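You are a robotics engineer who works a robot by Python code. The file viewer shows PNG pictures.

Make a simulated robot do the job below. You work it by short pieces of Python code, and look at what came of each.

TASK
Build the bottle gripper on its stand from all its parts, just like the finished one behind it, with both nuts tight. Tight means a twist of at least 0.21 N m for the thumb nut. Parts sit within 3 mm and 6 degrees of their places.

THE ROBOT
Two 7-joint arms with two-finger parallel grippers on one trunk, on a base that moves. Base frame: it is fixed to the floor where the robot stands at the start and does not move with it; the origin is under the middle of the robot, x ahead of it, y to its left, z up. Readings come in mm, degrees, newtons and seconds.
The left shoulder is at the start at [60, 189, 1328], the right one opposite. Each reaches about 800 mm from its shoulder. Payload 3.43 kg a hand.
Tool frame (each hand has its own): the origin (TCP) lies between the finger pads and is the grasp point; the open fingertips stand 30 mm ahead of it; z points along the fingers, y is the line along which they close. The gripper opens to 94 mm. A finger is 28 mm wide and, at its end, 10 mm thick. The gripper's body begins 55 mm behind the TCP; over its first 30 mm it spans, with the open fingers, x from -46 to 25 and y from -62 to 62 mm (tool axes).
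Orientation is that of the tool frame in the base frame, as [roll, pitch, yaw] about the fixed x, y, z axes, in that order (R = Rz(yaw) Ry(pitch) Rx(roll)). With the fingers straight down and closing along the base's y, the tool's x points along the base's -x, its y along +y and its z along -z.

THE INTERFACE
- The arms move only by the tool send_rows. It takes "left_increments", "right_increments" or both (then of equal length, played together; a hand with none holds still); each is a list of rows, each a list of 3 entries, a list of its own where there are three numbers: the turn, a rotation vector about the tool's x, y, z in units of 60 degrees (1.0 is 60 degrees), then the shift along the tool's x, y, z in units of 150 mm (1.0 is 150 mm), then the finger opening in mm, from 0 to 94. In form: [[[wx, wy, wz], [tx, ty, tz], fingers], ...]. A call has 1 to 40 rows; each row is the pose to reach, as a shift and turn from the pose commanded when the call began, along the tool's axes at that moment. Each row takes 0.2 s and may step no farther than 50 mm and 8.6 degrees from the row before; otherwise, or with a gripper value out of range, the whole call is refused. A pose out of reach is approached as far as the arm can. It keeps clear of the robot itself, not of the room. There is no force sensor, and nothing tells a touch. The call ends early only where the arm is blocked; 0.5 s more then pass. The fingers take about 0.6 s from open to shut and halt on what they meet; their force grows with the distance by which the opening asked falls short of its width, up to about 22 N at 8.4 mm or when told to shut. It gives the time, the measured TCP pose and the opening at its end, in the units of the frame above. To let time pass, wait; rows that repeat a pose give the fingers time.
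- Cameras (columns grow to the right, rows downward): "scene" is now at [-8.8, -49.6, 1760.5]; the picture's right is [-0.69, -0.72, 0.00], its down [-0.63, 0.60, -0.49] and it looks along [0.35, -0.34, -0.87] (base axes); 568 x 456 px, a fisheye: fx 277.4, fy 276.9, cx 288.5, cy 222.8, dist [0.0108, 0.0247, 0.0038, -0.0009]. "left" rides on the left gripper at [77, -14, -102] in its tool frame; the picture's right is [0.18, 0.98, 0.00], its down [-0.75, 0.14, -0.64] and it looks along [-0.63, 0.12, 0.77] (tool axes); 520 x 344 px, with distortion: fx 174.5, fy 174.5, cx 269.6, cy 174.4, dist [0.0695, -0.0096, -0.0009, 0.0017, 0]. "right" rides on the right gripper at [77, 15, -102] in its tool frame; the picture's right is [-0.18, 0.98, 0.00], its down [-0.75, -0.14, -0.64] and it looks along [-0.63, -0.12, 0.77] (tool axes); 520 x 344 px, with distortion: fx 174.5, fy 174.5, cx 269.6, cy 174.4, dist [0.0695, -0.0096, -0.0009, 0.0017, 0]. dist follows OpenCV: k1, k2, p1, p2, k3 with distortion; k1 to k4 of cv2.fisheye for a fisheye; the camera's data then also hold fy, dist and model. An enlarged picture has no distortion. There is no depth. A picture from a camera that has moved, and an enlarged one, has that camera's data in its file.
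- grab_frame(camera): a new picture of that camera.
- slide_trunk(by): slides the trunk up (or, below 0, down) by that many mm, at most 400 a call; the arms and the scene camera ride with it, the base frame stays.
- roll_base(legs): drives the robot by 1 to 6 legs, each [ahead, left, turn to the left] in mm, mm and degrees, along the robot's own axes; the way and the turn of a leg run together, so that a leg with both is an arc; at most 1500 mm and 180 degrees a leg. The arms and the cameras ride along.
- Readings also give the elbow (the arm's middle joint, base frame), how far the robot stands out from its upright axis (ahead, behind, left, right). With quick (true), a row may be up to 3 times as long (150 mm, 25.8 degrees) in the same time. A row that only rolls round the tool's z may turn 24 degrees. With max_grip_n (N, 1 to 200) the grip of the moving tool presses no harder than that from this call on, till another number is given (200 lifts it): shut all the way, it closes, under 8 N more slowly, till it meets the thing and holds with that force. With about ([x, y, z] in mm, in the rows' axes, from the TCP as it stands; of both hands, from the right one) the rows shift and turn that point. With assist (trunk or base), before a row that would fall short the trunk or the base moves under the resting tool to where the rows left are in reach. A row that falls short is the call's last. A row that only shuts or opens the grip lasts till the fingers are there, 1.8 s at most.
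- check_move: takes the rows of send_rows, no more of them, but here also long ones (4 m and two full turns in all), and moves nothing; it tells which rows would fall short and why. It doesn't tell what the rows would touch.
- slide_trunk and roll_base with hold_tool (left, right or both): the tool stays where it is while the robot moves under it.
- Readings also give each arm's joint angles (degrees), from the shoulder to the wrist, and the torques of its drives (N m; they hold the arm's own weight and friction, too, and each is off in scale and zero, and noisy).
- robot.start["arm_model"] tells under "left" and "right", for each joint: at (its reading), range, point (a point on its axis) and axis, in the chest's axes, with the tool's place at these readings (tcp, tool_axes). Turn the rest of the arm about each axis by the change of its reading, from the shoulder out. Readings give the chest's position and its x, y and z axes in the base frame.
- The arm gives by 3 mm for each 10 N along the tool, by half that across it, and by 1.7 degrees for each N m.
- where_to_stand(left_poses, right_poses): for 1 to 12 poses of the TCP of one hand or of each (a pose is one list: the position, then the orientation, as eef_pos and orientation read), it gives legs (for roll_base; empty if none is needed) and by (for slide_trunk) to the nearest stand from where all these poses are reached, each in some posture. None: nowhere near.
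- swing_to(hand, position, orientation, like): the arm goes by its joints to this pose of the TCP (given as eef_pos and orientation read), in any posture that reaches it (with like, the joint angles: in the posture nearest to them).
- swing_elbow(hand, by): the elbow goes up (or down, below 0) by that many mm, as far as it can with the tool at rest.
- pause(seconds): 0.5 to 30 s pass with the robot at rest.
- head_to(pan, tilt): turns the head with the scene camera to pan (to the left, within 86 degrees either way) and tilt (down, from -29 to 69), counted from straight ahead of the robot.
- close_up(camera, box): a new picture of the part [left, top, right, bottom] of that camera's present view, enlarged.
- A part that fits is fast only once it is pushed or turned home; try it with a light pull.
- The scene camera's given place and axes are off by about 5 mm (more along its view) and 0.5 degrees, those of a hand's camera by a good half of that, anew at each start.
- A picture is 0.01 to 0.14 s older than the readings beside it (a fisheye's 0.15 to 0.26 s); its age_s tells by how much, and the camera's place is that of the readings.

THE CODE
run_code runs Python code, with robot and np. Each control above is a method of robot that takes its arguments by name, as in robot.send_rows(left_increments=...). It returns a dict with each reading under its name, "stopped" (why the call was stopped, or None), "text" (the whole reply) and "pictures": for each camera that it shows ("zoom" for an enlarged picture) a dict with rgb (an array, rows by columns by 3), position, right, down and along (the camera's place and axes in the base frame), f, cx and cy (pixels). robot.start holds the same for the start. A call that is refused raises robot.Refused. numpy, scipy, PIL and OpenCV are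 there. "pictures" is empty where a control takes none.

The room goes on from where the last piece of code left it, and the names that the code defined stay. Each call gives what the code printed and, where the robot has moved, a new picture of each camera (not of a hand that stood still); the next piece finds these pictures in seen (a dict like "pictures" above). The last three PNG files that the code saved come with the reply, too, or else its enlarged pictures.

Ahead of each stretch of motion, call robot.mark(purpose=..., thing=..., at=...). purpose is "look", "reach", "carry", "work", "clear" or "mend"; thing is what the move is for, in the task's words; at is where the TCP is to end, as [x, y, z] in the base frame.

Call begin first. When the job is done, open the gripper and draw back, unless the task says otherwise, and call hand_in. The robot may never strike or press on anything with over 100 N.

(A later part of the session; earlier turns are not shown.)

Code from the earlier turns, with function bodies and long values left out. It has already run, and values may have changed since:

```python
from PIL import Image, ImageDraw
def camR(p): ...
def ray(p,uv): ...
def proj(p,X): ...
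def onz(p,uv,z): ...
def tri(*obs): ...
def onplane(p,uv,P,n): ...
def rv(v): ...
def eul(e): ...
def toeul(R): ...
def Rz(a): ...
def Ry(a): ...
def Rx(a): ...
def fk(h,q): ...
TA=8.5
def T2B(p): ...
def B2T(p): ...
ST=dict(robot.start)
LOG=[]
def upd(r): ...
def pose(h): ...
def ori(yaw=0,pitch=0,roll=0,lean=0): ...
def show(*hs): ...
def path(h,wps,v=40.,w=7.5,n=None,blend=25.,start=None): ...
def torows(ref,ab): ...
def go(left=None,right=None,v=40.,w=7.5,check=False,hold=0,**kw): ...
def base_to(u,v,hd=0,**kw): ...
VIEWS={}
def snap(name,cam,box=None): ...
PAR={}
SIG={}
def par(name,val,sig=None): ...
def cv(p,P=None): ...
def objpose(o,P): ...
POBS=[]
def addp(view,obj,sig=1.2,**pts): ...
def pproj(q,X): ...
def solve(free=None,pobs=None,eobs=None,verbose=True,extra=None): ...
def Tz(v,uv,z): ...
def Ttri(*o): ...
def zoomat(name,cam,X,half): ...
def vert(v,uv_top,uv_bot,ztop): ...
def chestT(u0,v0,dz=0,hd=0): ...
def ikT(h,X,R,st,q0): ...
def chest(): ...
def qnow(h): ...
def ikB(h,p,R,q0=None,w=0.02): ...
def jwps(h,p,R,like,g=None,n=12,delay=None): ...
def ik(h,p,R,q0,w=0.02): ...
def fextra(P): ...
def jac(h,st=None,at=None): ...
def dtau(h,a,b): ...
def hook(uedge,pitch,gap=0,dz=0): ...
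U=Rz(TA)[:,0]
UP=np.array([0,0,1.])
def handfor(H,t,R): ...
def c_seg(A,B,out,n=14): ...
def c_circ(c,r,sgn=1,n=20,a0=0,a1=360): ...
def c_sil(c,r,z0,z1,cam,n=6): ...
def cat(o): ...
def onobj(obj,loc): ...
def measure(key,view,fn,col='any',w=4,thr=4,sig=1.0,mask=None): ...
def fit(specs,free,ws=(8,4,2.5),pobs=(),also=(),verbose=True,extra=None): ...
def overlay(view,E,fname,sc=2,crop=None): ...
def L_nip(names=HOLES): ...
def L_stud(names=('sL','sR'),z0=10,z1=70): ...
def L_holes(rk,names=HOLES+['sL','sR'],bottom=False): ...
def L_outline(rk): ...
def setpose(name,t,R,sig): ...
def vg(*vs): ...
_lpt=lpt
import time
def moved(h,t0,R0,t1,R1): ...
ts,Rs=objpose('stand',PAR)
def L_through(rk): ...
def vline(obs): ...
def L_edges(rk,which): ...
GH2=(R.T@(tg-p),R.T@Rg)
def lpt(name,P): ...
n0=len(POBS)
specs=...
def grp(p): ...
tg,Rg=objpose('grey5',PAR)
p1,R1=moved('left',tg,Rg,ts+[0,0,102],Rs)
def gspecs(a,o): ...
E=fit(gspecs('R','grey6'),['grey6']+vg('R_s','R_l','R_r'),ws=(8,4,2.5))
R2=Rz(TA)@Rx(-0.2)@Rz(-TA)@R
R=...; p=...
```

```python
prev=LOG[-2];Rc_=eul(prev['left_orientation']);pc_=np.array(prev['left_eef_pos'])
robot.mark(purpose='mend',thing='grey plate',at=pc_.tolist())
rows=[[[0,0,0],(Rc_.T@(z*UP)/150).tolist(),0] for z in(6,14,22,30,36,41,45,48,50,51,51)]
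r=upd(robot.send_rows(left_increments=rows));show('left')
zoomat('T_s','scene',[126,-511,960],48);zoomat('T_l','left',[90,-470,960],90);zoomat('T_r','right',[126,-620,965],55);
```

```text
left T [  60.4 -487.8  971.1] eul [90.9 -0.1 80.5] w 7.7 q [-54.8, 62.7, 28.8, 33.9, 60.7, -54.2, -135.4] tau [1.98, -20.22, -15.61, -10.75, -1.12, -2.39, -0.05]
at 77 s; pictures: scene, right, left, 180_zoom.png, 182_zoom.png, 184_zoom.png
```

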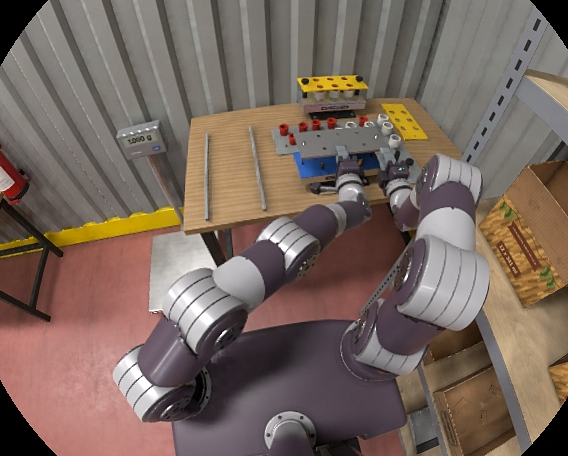

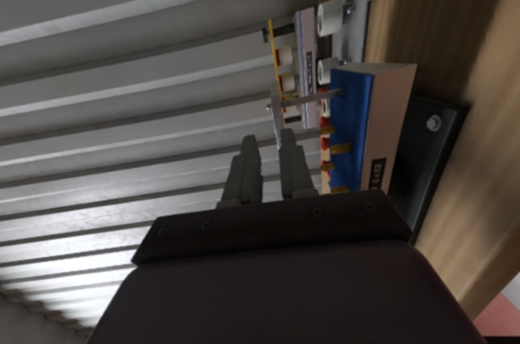

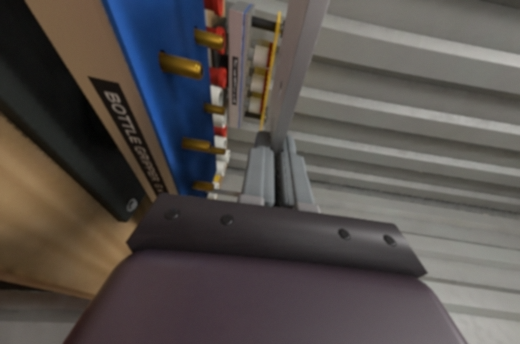

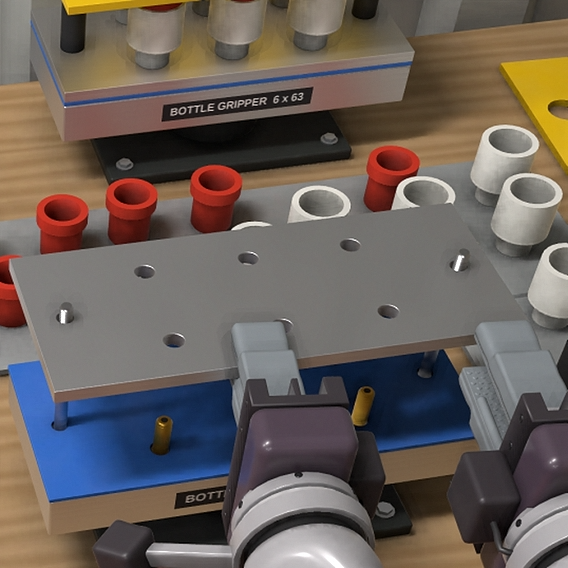

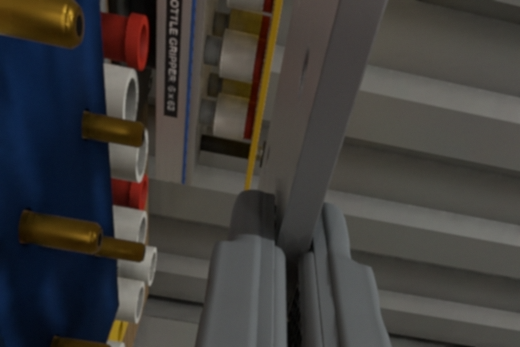

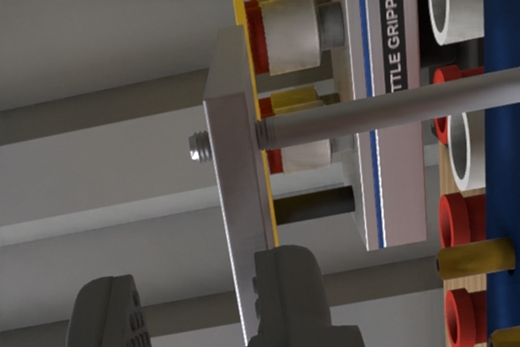

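```python
n0=len(POBS)
par('grey7',[126,-510.5,975,-0.5,0,0],[3,3,5,2,5,5])
addp('T_s','grey7',cNL=(55,392),sL=(64.7,316.5),hFL=(144.3,271.3),hFM=(248,257.7),hFR=(350.3,245),hNL=(174,340),hNR=(388,311),sig=.7)
addp('T_s','stand',nNL=(164,421),nNR=(367.5,391.5),tL=(66.5,306.5),tR=(464,252.5),sig=.8)
addp('T_r','grey7',cNR=(205,101),gcNR=(242,92))
addp('T_r','stand',tR=(190,150))
solve(free=['grey7']+vg('T_s','T_r'),pobs=POBS[n0:],eobs=[])
sp=[('T_s',onobj('stand',L_nip(['hNL','hNR'])),'brass','nip'),('T_s',onobj('grey7',L_edges('r_grey',['Ft','Lb','Rt','Nb'])),'any','e'),('T_s',onobj('grey7',L_holes('r_grey',['hFL','hFM','hFR','hNL','hNR'])),'any','h'),
 ('T_l',onobj('stand',L_nip(['hNM','hFM'])),'brass','nip'),('T_l',onobj('grey7',L_edges('r_grey',['Nt','Nb','Fb'])),'any','e',dict(thr=2,mask=lambda u:u[1]<185)),
 ('T_r',onobj('stand',L_stud(['sR'],25,68)),'any','stud'),('T_r',onobj('grey7',L_edges('r_grey',['Nt','Nb','Rt'])),'any','e',dict(thr=2,mask=lambda u:u[1]<240))]
E=fit(sp,['grey7']+vg('T_s','T_l','T_r'),pobs=POBS[n0:],ws=(8,4,2.5));print(PAR['stand'])
n1=len(POBS)
par('greyJ',[126,-510.5,970,-0.5,-12,0],[1,1,8,2,10,5])
addp('S_s','greyJ',cFL=(22,169),cNL=(66,349),cFR=(481,110),hFL=(161.7,191.3),hFM=(269,177.3),hFR=(374,164),hNL=(188.3,285.3),hNR=(405.5,255.5),sig=.7)
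addp('S_s','stand',nNL=(177.5,352.5),nNR=(385,322),tL=(78,234.5),tR=(485,181),sig=.8)
solve(free=['greyJ']+vg('S_s'),pobs=POBS[n1:],eobs=[])
p,R=pose('left');tg,Rg=objpose('grey7',PAR);print('in hand',R.T@(tg-p),GH2[0])
```

```text
grey7 [ 127.68 -510.65  971.99   -0.41    1.15    0.13] +- [0.78 0.34 0.62 0.22 0.27 0.22]
rms [('T_s', 0.6), ('T_s', 0.5), ('T_r', 1.6), ('T_r', 0.5)] []
grey7 [ 126.7  -510.5   972.64   -0.34    1.04    0.33] +- [0.35 0.17 0.29 0.11 0.08 0.09]
rms [('T_s', 0.5), ('T_s', 0.8), ('T_r', 1.6), ('T_r', 1.0)] [('T_s', 20, 0.37), ('T_s', 89, 0.15), ('T_s', 79, 0.76), ('T_l', 20, 0.73), ('T_l', 22, 0.31), ('T_r', 21, 0.38), ('T_r', 13, 0.32)]
[ 125.74 -510.49  889.26   -0.49]
greyJ [ 124.75 -510.9   970.98   -0.27  -15.31    0.01] +- [0.8  0.41 0.72 0.15 0.32 0.19]
rms [('S_s', 0.8), ('S_s', 0.4)] []
in hand [-11.46   2.64  69.14] [-11.84   4.66  67.96]
at 77 s; pictures: none, as the robot has not moved
```

```python
zoomat('U_s1','scene',[126.7,-392.5,972],12);zoomat('U_s2','scene',[124.7,-628.5,972],12);zoomat('U_r','right',[124.7,-628.5,968],25);
```

```text
at 77 s; pictures: 187_zoom.png, 189_zoom.png, 191_zoom.png
```

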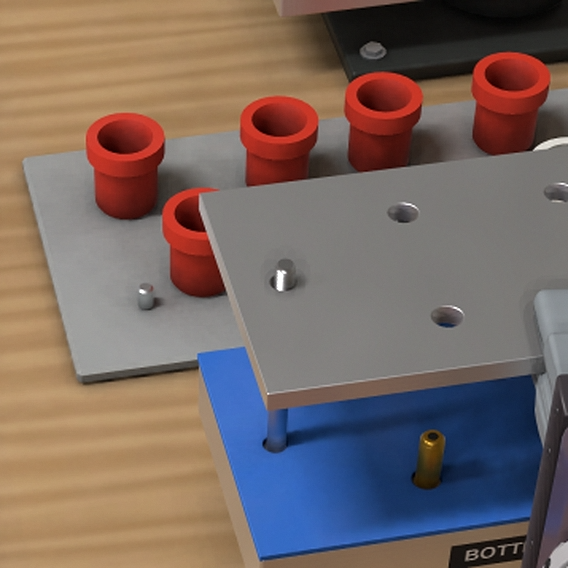

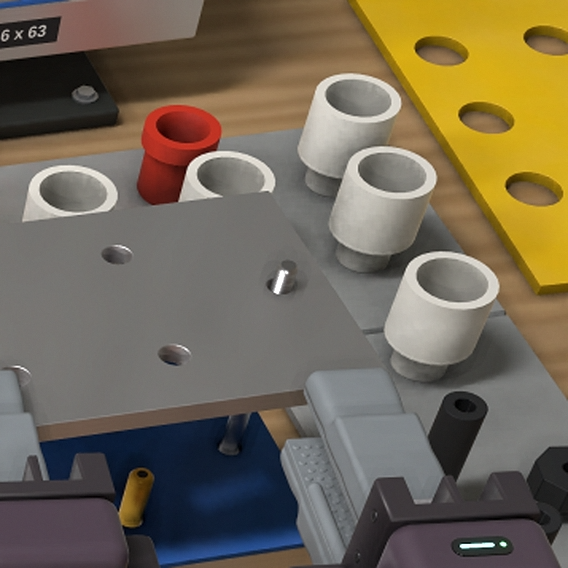

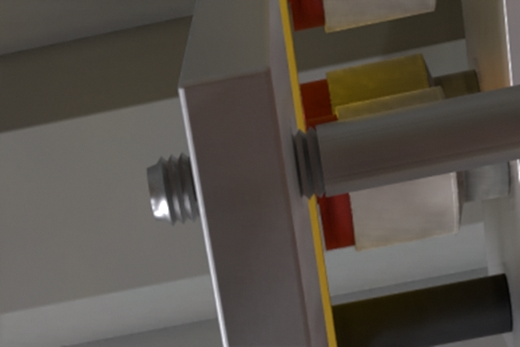

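```python
def crop(view,c,h,sc):
    im=Image.fromarray(VIEWS[view]['rgb'].astype(np.uint8)).crop((c[0]-h,c[1]-h,c[0]+h,c[1]+h)).resize((2*h*sc,2*h*sc),Image.BICUBIC);return im
W_=Image.new('RGB',(1200,600))
tg,Rg=objpose('grey7',PAR)
for k,(v,c,nm) in enumerate([('U_s1',(284,278),'sL'),('U_s2',(283,280),'sR')]):
    im=crop(v,c,25,12);d=ImageDraw.Draw(im);q=cv(v)
    for X,col in[(c_circ(lpt(nm,PAR),5.4,1,40)[0]@Rg.T+tg,(0,255,0)),(c_circ(lpt(nm,PAR)+[0,0,tg[2]-ts[2]],4,1,30)[0]@Rs.T+ts,(255,0,0)),(c_circ(lpt('t'+nm[1],PAR),3,1,30)[0]@Rs.T+ts,(255,0,0))]:
        for u in (pproj(q,X)-np.array(c)+25+.5)*12: d.ellipse([u[0]-1.5,u[1]-1.5,u[0]+1.5,u[1]+1.5],fill=col)
    W_.paste(im,(600*k,0))
W_.save('o1.png')
print('thread end z',B2T(onplane(cv('U_r'),[(320,160),(150,192)],ts+Rs@[0,-118,0],Rz(TA+11)[:,0])))
```

```text
thread end z [[ 124.71 -628.42  960.84]
 [ 124.74 -628.54  981.  ]]
at 77 s; pictures: o1.png
```

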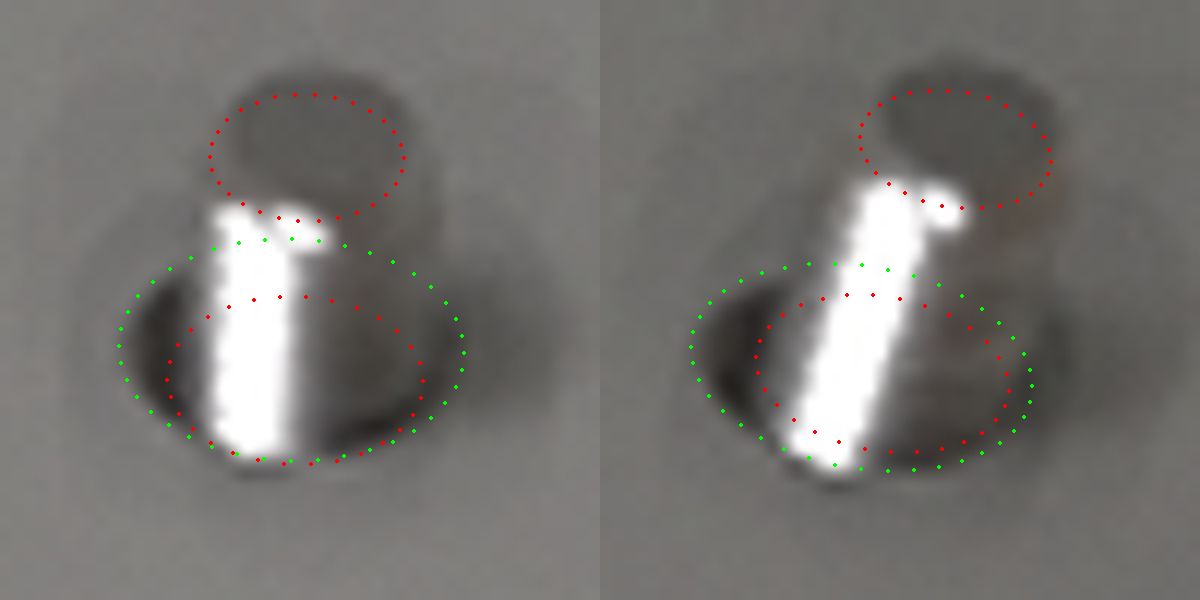

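```python
tg,Rg=objpose('grey7',PAR)
p1,R1=moved('left',tg,Rg,ts+[0,0,tg[2]-ts[2]-1.0]-0.2*U,Rs)
robot.mark(purpose='carry',thing='grey plate',at=(p1-[0,0,58]).tolist())
r=go(left=[(p1,R1,0),(p1-4*UP,R1,0)],v=1.5);show('left')
def loaded(): t=ST['left_joint torques'];return t[1]>-18.6 or t[3]>-9.0
for dz in(4,):
    if loaded(): print('loaded');break
    p,R=pose('left');r=go(left=[(p-dz*UP,R,0)],v=2);show('left')
zoomat('V_s','scene',[126,-511,960],48);zoomat('V_r','right',[126,-620,965],55);
```

```text
left T [  61.2 -488.4  964.7] eul [89.2  0.1 80.5] w 7.6 q [-54.9, 64.5, 28.8, 32.5, 59.0, -55.7, -133.8] tau [1.84, -20.78, -15.06, -10.38, -1.2, -2.33, -0.04]
left T [  58.9 -489.2  961.1] eul [89.3  0.1 80.4] w 7.6 q [-54.9, 64.8, 28.9, 32.5, 58.8, -55.9, -133.4] tau [1.91, -20.83, -15.08, -10.43, -1.29, -2.35, 0.03]
at 80 s; pictures: scene, left, 195_zoom.png, 197_zoom.png
```

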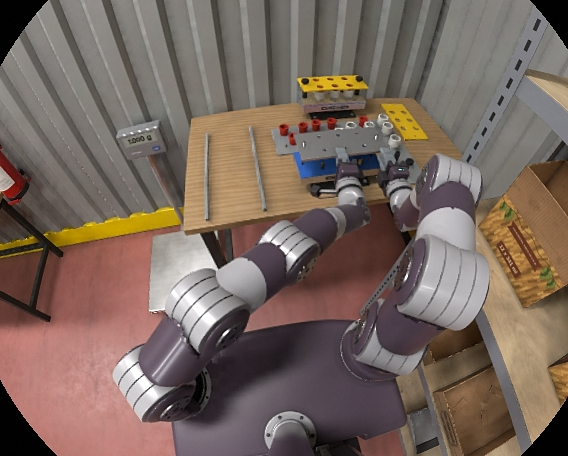

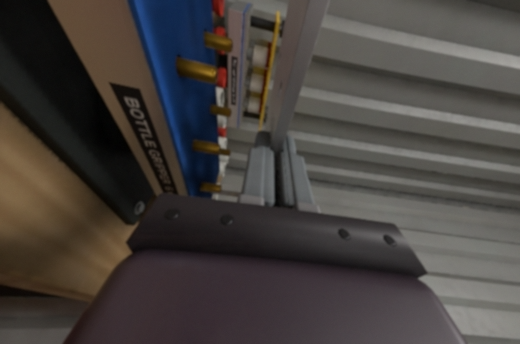

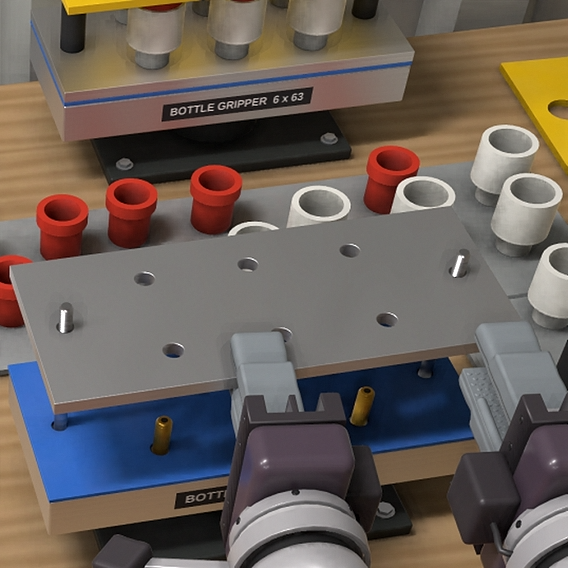

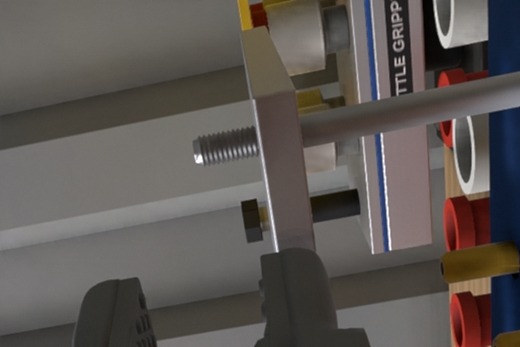

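```python
def loaded(): t=ST['left_joint torques'];return t[1]>-18.4 or t[3]>-8.6
for dz,v in((12,4),(24,5),(8,3),(7,3)):
    p,R=pose('left');r=go(left=[(p-dz*UP,R,0)],v=v);show('left')
    if loaded(): print('loaded');break
zoomat('W_s','scene',[126,-511,910],48);zoomat('W_l','left',[90,-480,900],60);zoomat('W_r','right',[126,-600,900],70);
```

```text
left T [  59.2 -488.2  949.3] eul [89.2  0.1 80.4] w 7.6 q [-54.9, 67.2, 28.1, 31.3, 58.5, -56.1, -132.9] tau [2.06, -20.88, -15.14, -10.4, -1.27, -2.32, -0.01]
left T [  59.6 -489.1  925. ] eul [89.2  0.1 80.4] w 7.6 q [-54.9, 72.4, 25.9, 28.9, 58.2, -56.5, -132.4] tau [1.72, -20.68, -15.07, -10.55, -1.2, -2.39, 0.01]
left T [  60.  -489.4  915.3] eul [89.2  0.1 80.5] w 7.7 q [-54.9, 74.5, 24.9, 27.9, 58.1, -56.6, -132.3] tau [2.1, -21.23, -14.68, -10.25, -1.33, -2.21, 0.07]
left T [  59.4 -489.5  909.1] eul [89.3  0.1 80.4] w 7.6 q [-54.9, 75.8, 24.4, 27.4, 58.0, -56.6, -132.0] tau [1.91, -21.09, -14.58, -10.04, -1.23, -2.36, 0.02]
at 85 s; pictures: scene, left, 204_zoom.png, 206_zoom.png, 208_zoom.png
```

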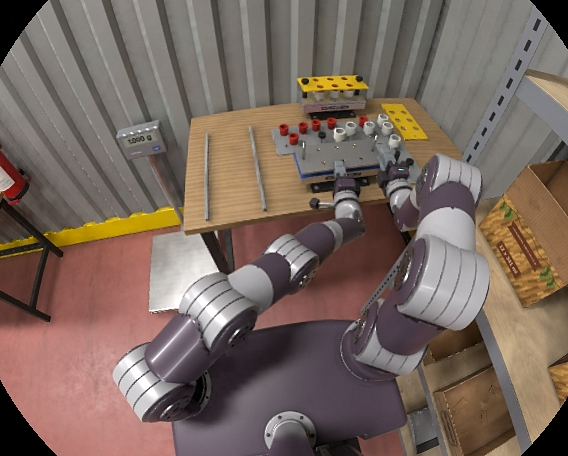

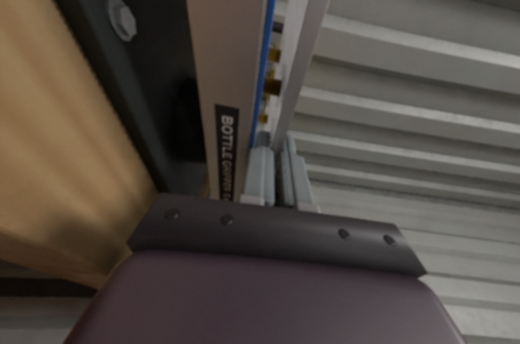

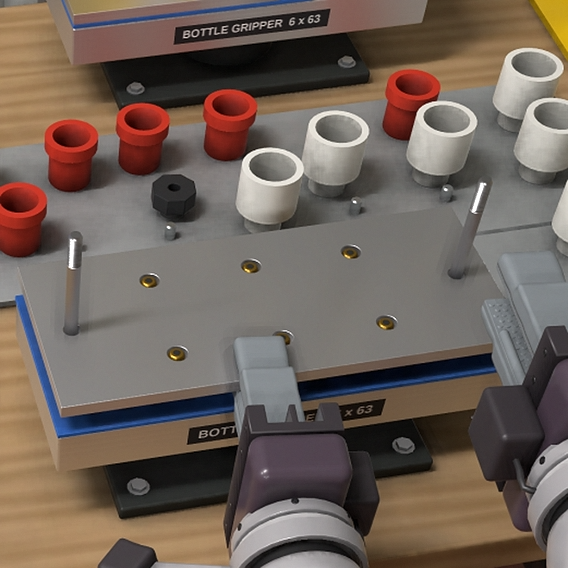

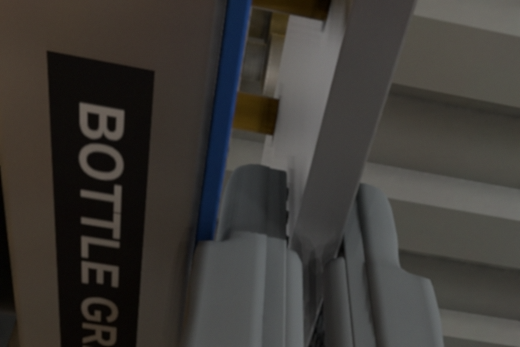

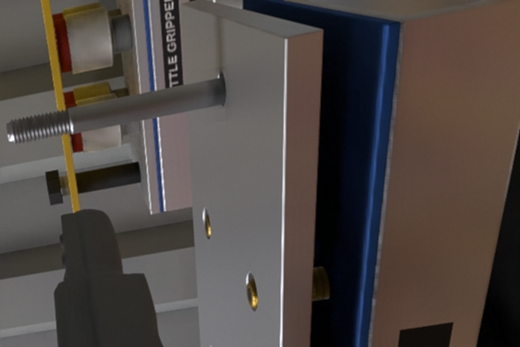

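```python
p,R=pose('left');zt=R[:,2]
robot.mark(purpose='clear',thing='grey plate',at=(p-45*zt).tolist())
r=go(left=[(p+0.5*UP,R,13)],hold=3);show('left')
p,R=pose('left')
r=go(left=[(p-20*zt,R,13),(p-45*zt,R,13)],v=5);show('left')
zoomat('X_s','scene',[126,-511,900],48);zoomat('X_l','left',[90,-480,895],70);zoomat('X_r','right',[126,-600,895],70);
```

```text
left T [  58.5 -489.9  911.3] eul [89.1  0.2 80.5] w 13.8 q [-54.9, 76.1, 24.1, 27.2, 58.0, -56.8, -132.1] tau [1.83, -18.38, -13.05, -8.6, -0.92, -1.55, -0.13]
left T [  15.1 -480.   910.3] eul [88.8  0.1 80.4] w 12.9 q [-58.4, 65.1, 34.7, 35.6, 57.0, -63.3, -126.0] tau [2.05, -15.67, -10.74, -6.84, -0.55, -1.25, -0.02]
at 89 s; pictures: scene, left, 213_zoom.png, 215_zoom.png, 217_zoom.png
```

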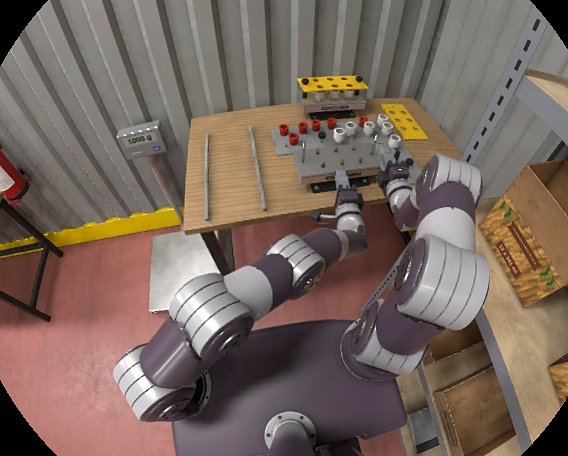

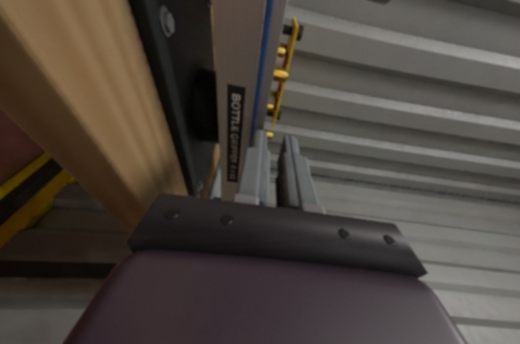

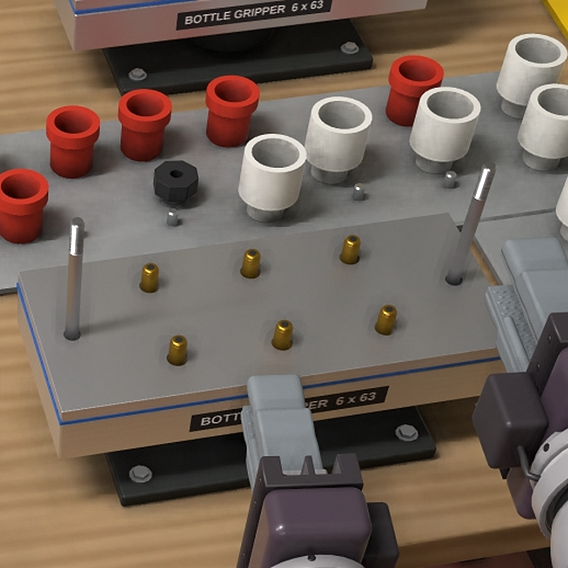

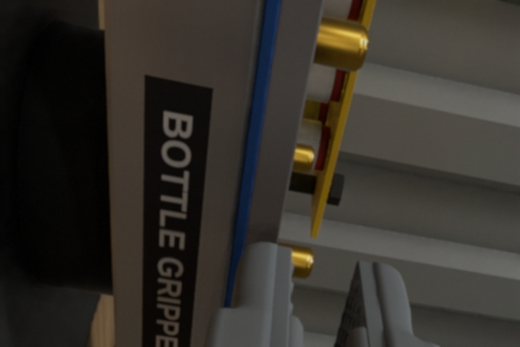

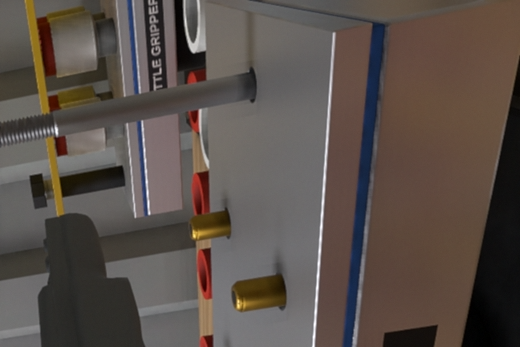

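```python
OB={'c1':[('parts',(106,346)),('reds',(455,229)),('X_s',(274,153))],'c2':[('parts',(130,279)),('reds',(481,158)),('X_s',(340,116))],
'c3':[('parts',(208,219)),('X_s',(449,105)),('B_s_mat2',(102,50)),('B_s_yel',(48,384))],'c4':[('parts',(238,128)),('B_s_yel',(136,312)),('U_s2',(358,95))],
'c5':[('parts',(289,169)),('B_s_yel',(175,377)),('U_s2',(391,169))],'c6':[('parts',(364,221)),('B_s_yel',(245,478)),('U_s2',(452,277))],
'r1':[('reds',(156,368)),('U_s1',(125,133)),('A_s_gk',(414,346))],'r2':[('reds',(250,391)),('A_s_gk',(494,438)),('X_s',(22,187))],'r3':[('reds',(246,297)),('U_s1',(279,116))],
'r4':[('reds',(299,241)),('U_s1',(384,92))],'r5':[('reds',(366,183)),('U_s1',(511,73))],'r6':[('reds',(507,70)),('U_s2',(182,124)),('parts',(156,193))],
'n1':[('reds',(373,291)),('X_s',(176,174)),('A_s_stand',(160,12))],'n2':[('B_s_mat2',(381,282)),('A_r_mat2',(226,200))],
's1':[('B_s_mat2',(317,246)),('A_r_mat2',(289,220)),('parts',(425,298))],'s2':[('B_s_mat2',(392,344)),('A_r_mat2',(238,121))]}
for k,o in OB.items():
    X,e=Ttri(*o);print(k,X,e);par(k,list(X)+[0],[10,10,10,1e-3])
print('mat z',Ttri(('reds',(82,412)),('U_s1',(22,158)),('A_s_gk',(309,340))),Ttri(('reds',(248,533)),('U_s1',(77,376))),Ttri(('B_s_mat2',(510,415)),('A_r_mat2',(119,74))),Ttri(('B_s_mat2',(311,453)),('A_r_mat2',(293,39))))
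```

```text
c1 [ 294.2 -576.1  875.8] [0.4, 0.6, 0.7]
c2 [ 328.3 -635.   872.2] [0.7, 0.6, 0.1]
c3 [ 321.5 -712.1  874.7] [0.5, 0.4, 0.3, 0.4]
c4 [ 365.  -794.3  879.6] [0.8, 0.4, 1.2]
c5 [ 305.3 -785.1  879.6] [1.5, 1.3, 1.0]
c6 [ 222.5 -777.5  880.7] [0.7, 0.3, 0.8]
r1 [ 378.  -379.   864.2] [1.3, 0.6, 0.9]
r2 [ 319.  -405.7  856.7] [0.3, 0.5, 0.3]
r3 [ 369.8 -453.3  868.9] [0.3, 0.3]
r4 [ 377.5 -507.9  869. ] [0.1, 0.1]
r5 [ 379.2 -572.5  868.9] [0.5, 0.5]
r6 [ 377.1 -711.2  868.1] [0.2, 0.1, 0.3]
n1 [ 324.4 -517.9  845.7] [0.6, 0.2, 0.5]
n2 [ 124.6 -801.9  848.1] [0.2, 0.2]
s1 [ 133.5 -740.4  887.6] [0.6, 0.7, 0.3]
s2 [  63.9 -740.4  886.7] [0.0, 0.0]
mat z (array([ 421.3, -333.9,  826.7]), [0.5, 0.2, 0.3]) (array([ 262.7, -335.6,  822.1]), [2.8, 2.8]) (array([  33.6, -839.3,  825.5]), [0.2, 0.2]) (array([  36. , -711.9,  823.9]), [0.2, 0.2])
at 89 s; pictures: none, as the robot has not moved
```

```python
par('dc',[874.5,18.5,15,36,10.5],[5,2,2,4,2])  # top z, outer r, inner r, body height, collar r
par('dr',[866,17,12,9,14],[5,2,2,3,2])         # top z, flange r, inner r, flange h, body r
par('ds',[887,9.5,4.7],[3,1,1])
for k in OB:
    zt={'c':874.5,'r':866,'s':887,'n':847}[k[0]];X=np.mean([Tz(v,uv,zt) for v,uv in OB[k]],0);par(k,X[:2],[10,10])
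def ang(cam,c): d=cam-c;return np.degrees(np.arctan2(d[1],d[0]))
def cup_curves(c,P,cam,parts='tos'):
    z,Ro,ri,hb,rc=P['dc'];a=ang(cam,c);o=[]
    if 't' in parts: o.append(c_circ(c,Ro,1,14,a+105,a+255))
    if 'i' in parts: o.append(c_circ(c,ri,-1,20))
    if 's' in parts: o.append(c_sil(c,Ro,-hb+3,-3,cam,6))
    if 'b' in parts: o.append(c_circ(c-[0,0,hb],Ro,1,10,a-70,a+70))
    if 'c' in parts: o.append(c_sil(c,rc,-hb-12,-hb-7,cam,3))
    return cat(o)
def lin_curves(c,P,cam,parts='ts'):
    z,Ro,ri,hf,rb=P['dr'];a=ang(cam,c);o=[]
    if 't' in parts: o.append(c_circ(c,Ro,1,14,a+105,a+255))
    if 'i' in parts: o.append(c_circ(c,ri,-1,20))
    if 'f' in parts: o.append(c_sil(c,Ro,-hf+1,-1,cam,3))
    if 's' in parts: o.append(c_sil(c,rb,-38,-hf-13,cam,5))
    if 'b' in parts: o.append(c_circ(c-[0,0,hf],Ro,1,10,a-60,a+60))
    return cat(o)
def sp_curves(c,P,cam,parts='ts'):
    z,Ro,ri=P['ds'];a=ang(cam,c);o=[]
    if 't' in parts: o.append(c_circ(c,Ro,1,10,a+105,a+255))
    if 's' in parts: o.append(c_sil(c,Ro,-58,-3,cam,10))
    if 'i' in parts: o.append(c_circ(c,ri,-1,12))
    return cat(o)
CUR={'c':cup_curves,'r':lin_curves,'s':sp_curves}
def onmat(names,parts):
    def fn(P,q): return cat([CUR[k[0]](T2B(list(P[k])+[P['d'+k[0]][0]]),P,q['position'],parts) for k in names])
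    return fn
CU=['c%d'%i for i in range(1,7)];LI=['r%d'%i for i in range(1,7)]
sp=[]
for v,cs in dict(parts=CU,reds=CU[:2],B_s_yel=CU[2:],B_s_mat2=['c3','c5','c6'],X_s=CU[:4],U_s2=CU[3:],N_s=CU[:3]).items(): sp.append((v,onmat(cs,'tisb'),'white','cups'))
for v,cs in dict(parts=['r6'],reds=LI,A_s_gk=LI[:2],X_s=LI[1:],U_s1=['r1','r3','r4','r5'],U_s2=['r6']).items(): sp+=[(v,onmat(cs,'tfs'),'red','lin'),(v,onmat(cs,'ib'),'red','lin2')]
sp+=[('J_r2',onmat(['c1'],'tis'),'white','cups'),('J_r2',onmat(['r4','r5'],'tfs'),'red','lin'),('J_l2',onmat(['c3'],'tis'),'white','cups'),('J_l2',onmat(['r5'],'tfs'),'red','lin'),('N_r',onmat(['r4','r3'],'tfs'),'red','lin')]
for v,cs in dict(parts=['s1'],B_s_mat2=['s1','s2'],A_r_mat2=['s1','s2']).items(): sp.append((v,onmat(cs,'ts'),'black','sp'))
t0=time.time();E=fit(sp,['dc','dr','ds']+CU+LI+['s1','s2'],ws=(8,4,2.5));print(time.time()-t0)
overlay('parts',E,'o1.png');overlay('reds',E,'o2.png');overlay('J_l2',E,'o3.png')
```

```text
dc [875.15  20.92  16.04  31.46  10.5 ] +- [0.11 0.04 0.04 0.09 2.  ]
dr [864.51  18.88  13.28   8.99  15.27] +- [0.11 0.05 0.05 0.11 0.06]
ds [887.1    9.38   4.7 ] +- [0.56 0.07 1.  ]
c1 [ 296.23 -576.07] +- [0.15 0.09]
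c2 [ 326.87 -634.2 ] +- [0.16 0.12]
c3 [ 321.76 -712.34] +- [0.14 0.12]
c4 [ 369.82 -798.79] +- [0.16 0.14]
c5 [ 309.28 -789.61] +- [0.13 0.13]
c6 [ 227.3  -782.45] +- [0.12 0.13]
r1 [ 376.27 -378.36] +- [0.13 0.08]
r2 [ 311.76 -402.55] +- [0.12 0.09]
r3 [ 373.32 -454.32] +- [0.17 0.09]
r4 [ 381.49 -508.98] +- [0.17 0.09]
r5 [ 384.21 -575.11] +- [0.17 0.09]
r6 [ 379.8  -712.92] +- [0.16 0.12]
s1 [ 133.78 -740.16] +- [0.33 0.48]
s2 [  63.69 -739.86] +- [0.24 0.51]
rms [] [('parts', 332, 0.36), ('reds', 111, 0.46), ('B_s_yel', 213, 0.19), ('B_s_mat2', 166, 0.18), ('X_s', 206, 0.72), ('U_s2', 156, 0.27), ('N_s', 158, 0.58), ('parts', 27, 0.31), ('parts', 28, 0.32), ('reds', 176, 0.63), ('reds', 175, 0.51), ('A_s_gk', 58, 0.15), ('A_s_gk', 56, 0.2), ('X_s', 133, 0.64), ('X_s', 139, 0.9), ('U_s1', 118, 0.4), ('U_s1', 115, 0.27), ('U_s2', 25, 0.48), ('U_s2', 27, 0.48), ('J_r2', 44, 0.83), ('J_r2', 49, 0.55), ('J_l2', 42, 0.64), ('J_l2', 29, 0.28), ('N_r', 54, 0.91), ('parts', 30, 0.3), ('B_s_mat2', 60, 0.2), ('A_r_mat2', 60, 0.78)]
23.44956684112549
at 89 s; pictures: o1.png, o2.png, o3.png
```

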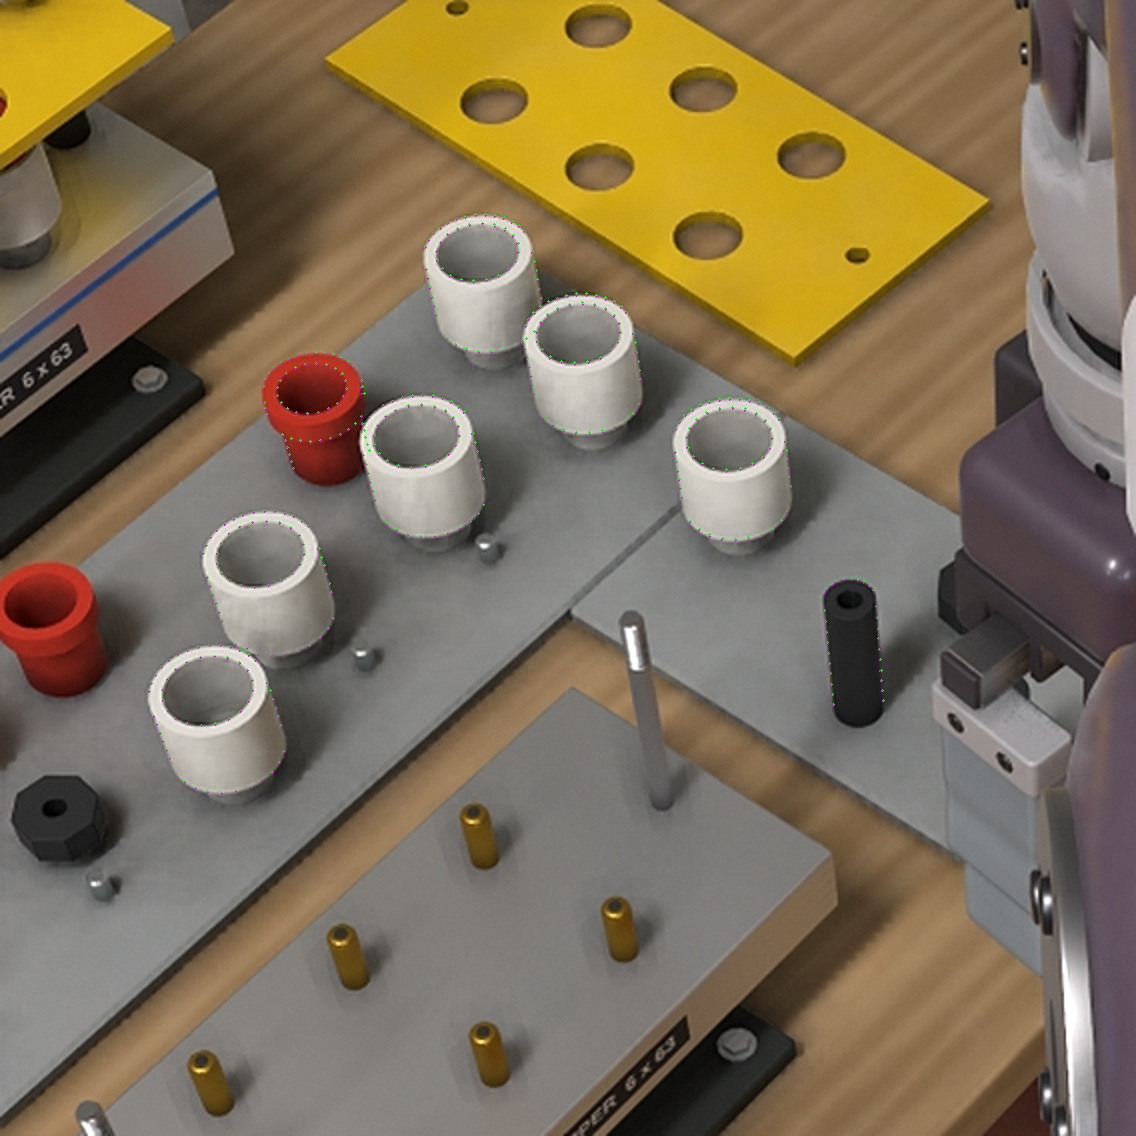

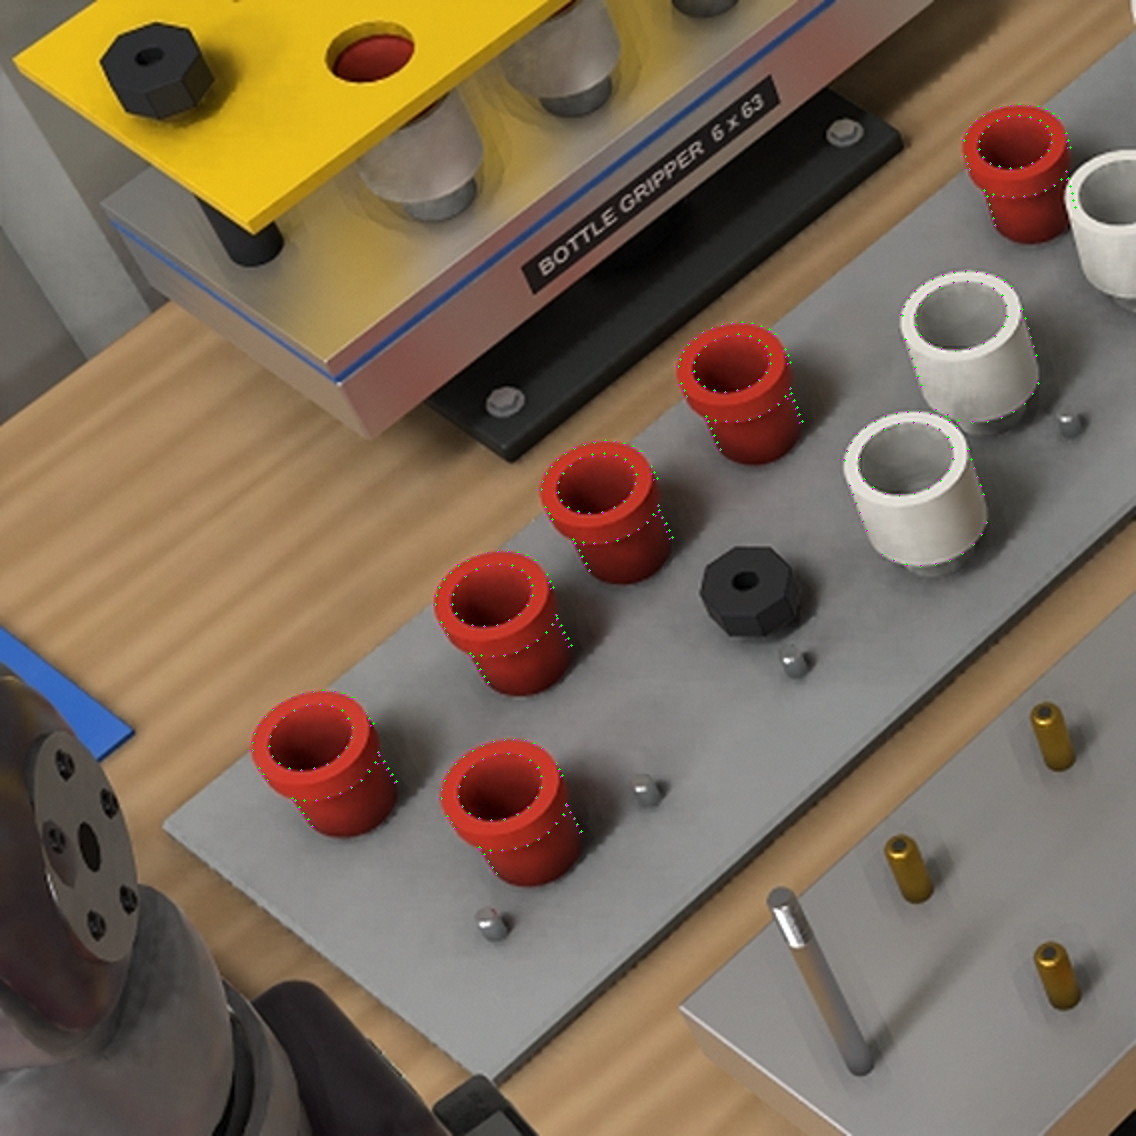

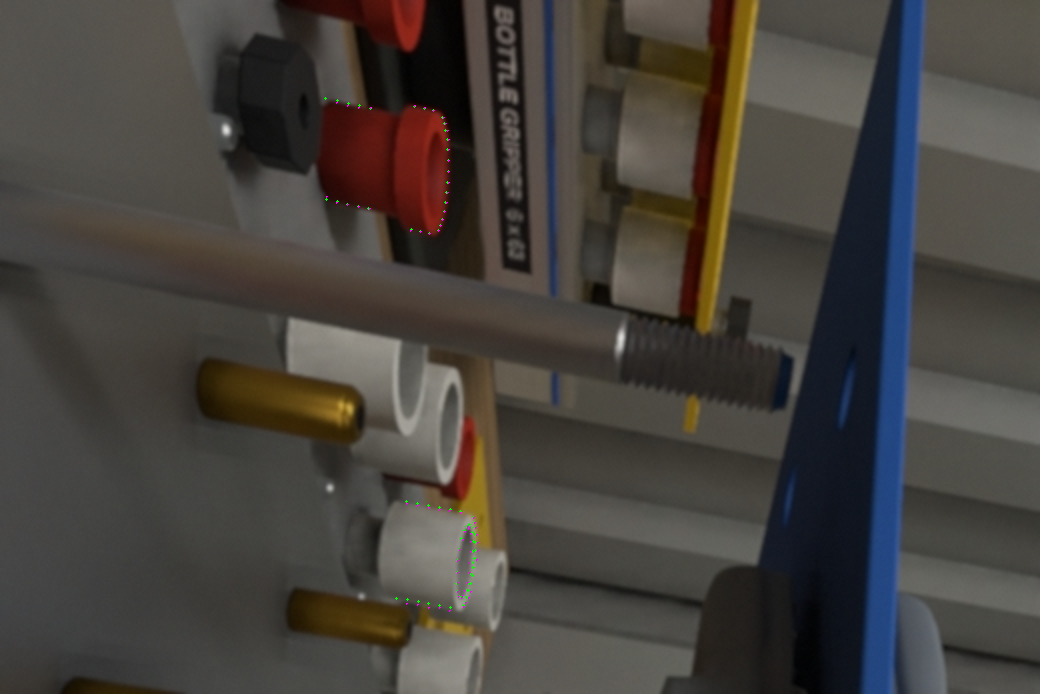

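```python
def tcp_for(X,R,tipz=30): return T2B(X)-R@[0,0,tipz]
st=(-245,-340,-90,12)
def chk(h,X,R,q0,st=st,lab=''):
    q,e=ikT(h,B2T(tcp_for(X,R)),R,st,q0);print(lab,np.round(X),q.round(0),round(e,1))
q0=[20,50,10,70,0,30,-20]
for k in CU: chk('right',list(PAR[k])+[858],ori(-15,15),q0,lab=k)
for k in LI: chk('right',list(PAR[k])+[858],ori(-5,10),q0,lab=k)
for X in([94,-573,933],[94,-447,933],[94,-447,1000],[157,-573,1020],[94,-573,1020]): chk('right',X,ori(-15,15),[10,10,20,120,0,20,-10],lab='place')
for X in([134,-740,870],[64,-740,870],[126,-393,1035],[126,-628,1035]): chk('right',X,ori(-15,10),[10,10,20,120,0,20,-10],lab='spacer')
chk('left',[120,-280,945],ori(-90,90,90),[10,50,30,80,-80,-90,-60],lab='watch')
for dz in(-280,-220):
  s2=(-245,-340,dz,12)
  chk('right',[413,-933,830],ori(-3,45),[50,80,0,40,60,40,-80],s2,'yellow')
  chk('right',[126,-501,1000],ori(90,45),[30,10,20,110,-50,50,-60],s2,'yellow place')
  chk('right',[126,-520,1000],ori(-90,45),[-20,10,20,110,50,50,60],s2,'yellow place')
```

```text
c1 [ 296. -576.  858.] [ 19.  43.  44.  74. -25.   5.  32.] 0.0
c2 [ 327. -634.  858.] [26. 57. 22. 78. -1.  8.  1.] 0.0
c3 [ 322. -712.  858.] [ 36.  60.  20.  73.  12.  12. -20.] 0.0
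c4 [ 370. -799.  858.] [ 43.  79.   7.  49.   8.  32. -22.] 0.0
c5 [ 309. -790.  858.] [ 45.  65.  17.  66.  15.  18. -32.] 0.0
c6 [ 227. -782.  858.] [ 51.  46.  40.  72.  37.  10. -60.] 0.0
r1 [ 376. -378.  858.] [-4. 69. 13. 60. -7. 29. 27.] 0.0
r2 [ 312. -403.  858.] [ -3.  56.  24.  77. -13.  15.  32.] 0.0
r3 [ 373. -454.  858.] [ 5. 66. 15. 65. -5. 24. 16.] 0.0
r4 [ 381. -509.  858.] [11. 67. 14. 64. -2. 25.  8.] 0.0
r5 [ 384. -575.  858.] [19. 68. 13. 63.  1. 26. -3.] 0.0
r6 [ 380. -713.  858.] [ 34.  76.   8.  53.   5.  34. -21.] 0.0
place [  94 -573  933] [ 26.  16.  48. 126.   0. -24.   0.] 0.0
place [  94 -447  933] [-11. -17.  85. 101. -93.   9. 130.] 0.0
place [  94 -447 1000] [-11. -17.  63. 118. -64.  10. 101.] 0.0
place [ 157 -573 1020] [ 23.   0.  42. 119. -17.   4.  21.] 0.0
place [  94 -573 1020] [ 26.  -4.  39. 135.   2.  -5.  -1.] 0.0
spacer [ 134 -740  870] [ 54.  22.  68.  74.  32.   8. -58.] 0.0
spacer [  64 -740  870] [ 64.   4.  90.  68.  33.  11. -69.] 0.0
spacer [ 126 -393 1035] [-17.   3.  34. 120. -24.  17.  66.] 0.0
spacer [ 126 -628 1035] [ 36.   7.  26. 127.  10.  10. -19.] 0.0
watch [ 120 -280  945] [   4.   72.   35.   66. -105.  -92.  -83.] 0.0
yellow [ 413 -933  830] [ 58.  77.  -1.  42.  51.  38. -78.] 0.0
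yellow place [ 126 -501 1000] [  37.   16.  -14.  142.   46.   54. -146.] 53.6
yellow place [ 126 -520 1000] [-13.  15. -11. 141. -46.  54. 145.] 53.5
yellow [ 413 -933  830] [ 58.  87.  -2.  35.  53.  37. -80.] 0.0
yellow place [ 126 -501 1000] [  40.   28.  -15.  142.   48.   54. -155.] 26.1
yellow place [ 126 -520 1000] [-16.  26. -11. 139. -47.  54. 155.] 26.1
at 89 s; pictures: none, as the robot has not moved
```

```python
for st in[(-245,-340,-90,12),(-240,-360,-70,12)]:
  print(st)
  for k in CU: chk('right',list(PAR[k])+[858],ori(-15,0),q0,st,lab=k)
  for k in LI: chk('right',list(PAR[k])+[858],ori(-5,0),q0,st,lab=k)
  for X in([94,-573,933],[94,-447,933],[94,-447,1000],[157,-573,1020],[126,-393,1035]): chk('right',X,ori(0,0),[10,10,20,120,0,20,-10],st,lab='place')
  for pt_ in(6,10): chk('right',list(PAR['c4'])+[858],ori(-28,pt_),q0,st,lab='c4 %d'%pt_)
```

```text
(-245, -340, -90, 12)
c1 [ 296. -576.  858.] [20. 59. 19. 76.  0. 26.  7.] 0.0
c2 [ 327. -634.  858.] [27. 67. 13. 65.  0. 35.  0.] 0.0
c3 [ 322. -712.  858.] [35. 71. 10. 59.  0. 40. -8.] 0.0
c4 [ 370. -799.  858.] [ 41.  96. -13.  39.   0.  54. -14.] 18.2
c5 [ 309. -790.  858.] [ 43.  78.   6.  50.   0.  46. -16.] 0.0
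c6 [ 227. -782.  858.] [ 48.  62.  17.  72.  -0.  29. -21.] 0.0
r1 [ 376. -378.  858.] [-2. 80.  5. 48.  0. 48. 19.] 0.0
r2 [ 312. -403.  858.] [-1. 63. 16. 70.  0. 31. 18.] 0.0
r3 [ 373. -454.  858.] [ 6. 75.  8. 54.  0. 43. 11.] 0.0
r4 [ 381. -509.  858.] [12. 76.  7. 52.  0. 45.  5.] 0.0
r5 [ 384. -575.  858.] [19. 78.  6. 50.  0. 47. -2.] 0.0
r6 [ 380. -713.  858.] [ 33.  93. -12.  44.   0.  54. -16.] 3.2
place [  94 -573  933] [ 26.  23.  36. 121.   4.   0. -19.] 0.0
place [  94 -447  933] [ -3.  26.  31. 124.  -5.  -1.  19.] 0.0
place [  94 -447 1000] [ -3.  12.  28. 128.   0.  12.  14.] 0.0
place [ 157 -573 1020] [ 23.  17.  22. 118.   0.  23. -12.] 0.0
place [ 126 -393 1035] [-11.  13.  22. 120.   0.  24.  23.] 0.0
c4 6 [ 370. -799.  858.] [41. 93. -4. 31.  0. 54. -1.] 0.0
c4 10 [ 370. -799.  858.] [41. 84.  2. 42.  0. 42. -1.] 0.0
(-240, -360, -70, 12)
c1 [ 296. -576.  858.] [18. 61. 20. 75.  0. 24.  9.] 0.0
c2 [ 327. -634.  858.] [24. 68. 15. 65.  0. 32.  3.] 0.0
c3 [ 322. -712.  858.] [33. 72. 12. 60.  0. 36. -6.] 0.0
c4 [ 370. -799.  858.] [ 40.  97. -10.  36.   0.  54. -13.] 11.7
c5 [ 309. -790.  858.] [ 42.  78.   8.  53.   0.  42. -15.] 0.0
c6 [ 227. -782.  858.] [ 46.  62.  19.  74.  -0.  25. -19.] 0.0
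r1 [ 376. -378.  858.] [-4. 84.  4. 44.  0. 48. 21.] 0.0
r2 [ 312. -403.  858.] [-4. 66. 16. 67.  0. 30. 21.] 0.0
r3 [ 373. -454.  858.] [ 4. 78.  8. 52.  0. 42. 13.] 0.0
r4 [ 381. -509.  858.] [10. 79.  7. 51.  0. 43.  7.] 0.0
r5 [ 384. -575.  858.] [17. 80.  7. 50.  0. 44.  0.] 0.0
r6 [ 380. -713.  858.] [ 31.  89.   0.  38.   0.  53. -14.] 0.0
place [  94 -573  933] [ 22.  25.  39. 120.  -1.  -4.  -9.] 0.0
place [  94 -447  933] [ -7.  23.  42. 115.  -7.  -1.  26.] 0.0
place [  94 -447 1000] [ -7.  15.  31. 126.   1.   8.  19.] 0.0
place [ 157 -573 1020] [ 20.  19.  24. 118.   0.  18.  -8.] 0.0
place [ 126 -393 1035] [-15.  16.  24. 119.   0.  21.  27.] 0.0
c4 6 [ 370. -799.  858.] [40. 90.  0. 37. -0. 47.  1.] 0.0
c4 10 [ 370. -799.  858.] [39. 83.  5. 45. -0. 37.  1.] 0.0
at 89 s; pictures: none, as the robot has not moved
```

```python
pc6=tcp_for(list(PAR['c6'])+[858],ori(-10,0))
robot.mark(purpose='reach',thing='white cup',at=pc6.tolist())
r=upd(robot.slide_trunk(by=170))
r=base_to(-250,-355,10);show();print(B2T(ST['chest position']),ST['robot x, y, heading'],ST['stands out'])
wr=jwps('right',pc6+45*UP,ori(-10,0),[48,50,20,80,0,28,-25],g=54,delay={4:(0,0.5)})
wl=jwps('left',T2B([115,-255,948]),ori(-90,90,90),[4,72,35,66,-105,-92,-83],g=94,delay={1:(0.3,1)})
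print([B2T(w[0]).round(0).tolist() for w in wr]);print([B2T(w[0]).round(0).tolist() for w in wl])
r=go(left=wl,right=wr,check=True)
```

```text
left T [ 318.4 -543.  1080.7] eul [88.7  0.1 90.2] w 12.9 q [-58.4, 64.3, 35.8, 34.9, 57.2, -63.2, -126.3] tau [1.69, -15.75, -10.68, -6.43, -0.51, -1.21, -0.05]
right T [ 340.5 -669.7 1149. ] eul [-90.1   0.3 -87.9] w 20.1 q [35.7, 13.8, 62.9, 83.4, -29.2, -72.4, -80.3] tau [-0.53, -15.89, -7.21, -3.07, 0.21, -1.0, -0.15]
[-248.71 -359.79 1236.7 ] [172.9, -223.6, 18.4] [562.0, 248.0, 277.0, 497.0]
right q1 [ 43.  53.  19.  77.  -0.  32. -23.] err 0.0
left q1 [   8.   70.   36.   67. -108.  -92.  -84.] err 0.0
[[347.0, -699.0, 1127.0], [349.0, -728.0, 1103.0], [346.0, -754.0, 1078.0], [339.0, -775.0, 1054.0], [329.0, -791.0, 1031.0], [318.0, -800.0, 1009.0], [307.0, -801.0, 989.0], [294.0, -799.0, 972.0], [279.0, -797.0, 957.0], [263.0, -793.0, 946.0], [245.0, -788.0, 938.0], [227.0, -782.0, 933.0]]
[[345.0, -515.0, 1096.0], [364.0, -492.0, 1104.0], [376.0, -471.0, 1105.0], [379.0, -451.0, 1096.0], [374.0, -430.0, 1077.0], [360.0, -408.0, 1053.0], [337.0, -386.0, 1028.0], [306.0, -361.0, 1003.0], [267.0, -336.0, 981.0], [221.0, -310.0, 963.0], [170.0, -283.0, 952.0], [115.0, -255.0, 948.0]]
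19 every row is in reach
at 94 s; pictures: scene, right, left
```

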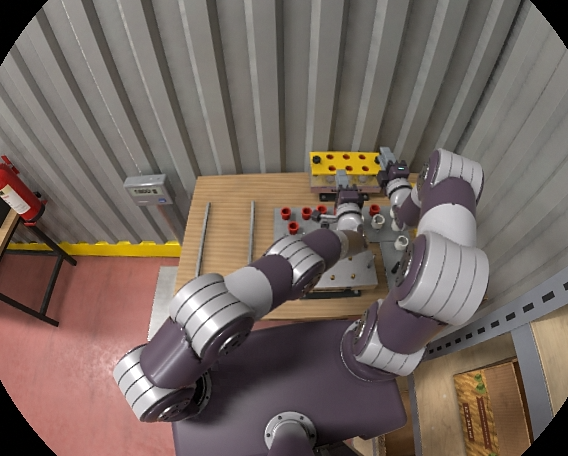

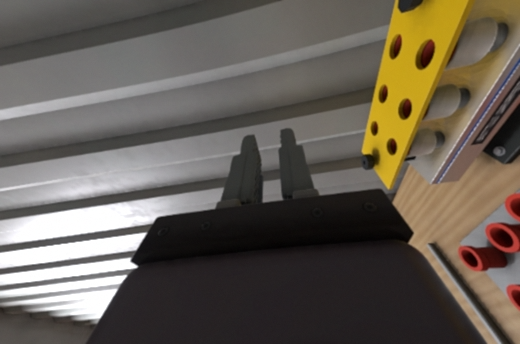

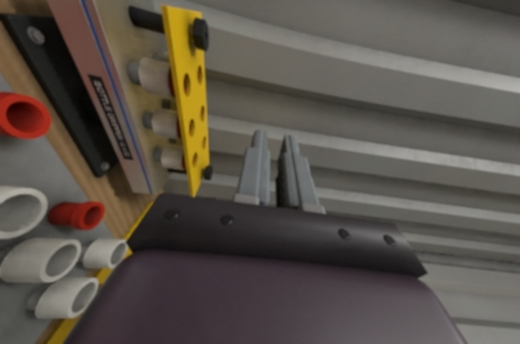

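```python
snap('Y_l_model','left',[90,0,240,200]);snap('Y_l_nut','left',[150,0,230,70]);snap('Y_s','scene',[262,140,392,270]);
```

```text
at 94 s; pictures: 223_zoom.png, 224_zoom.png, 225_zoom.png
```

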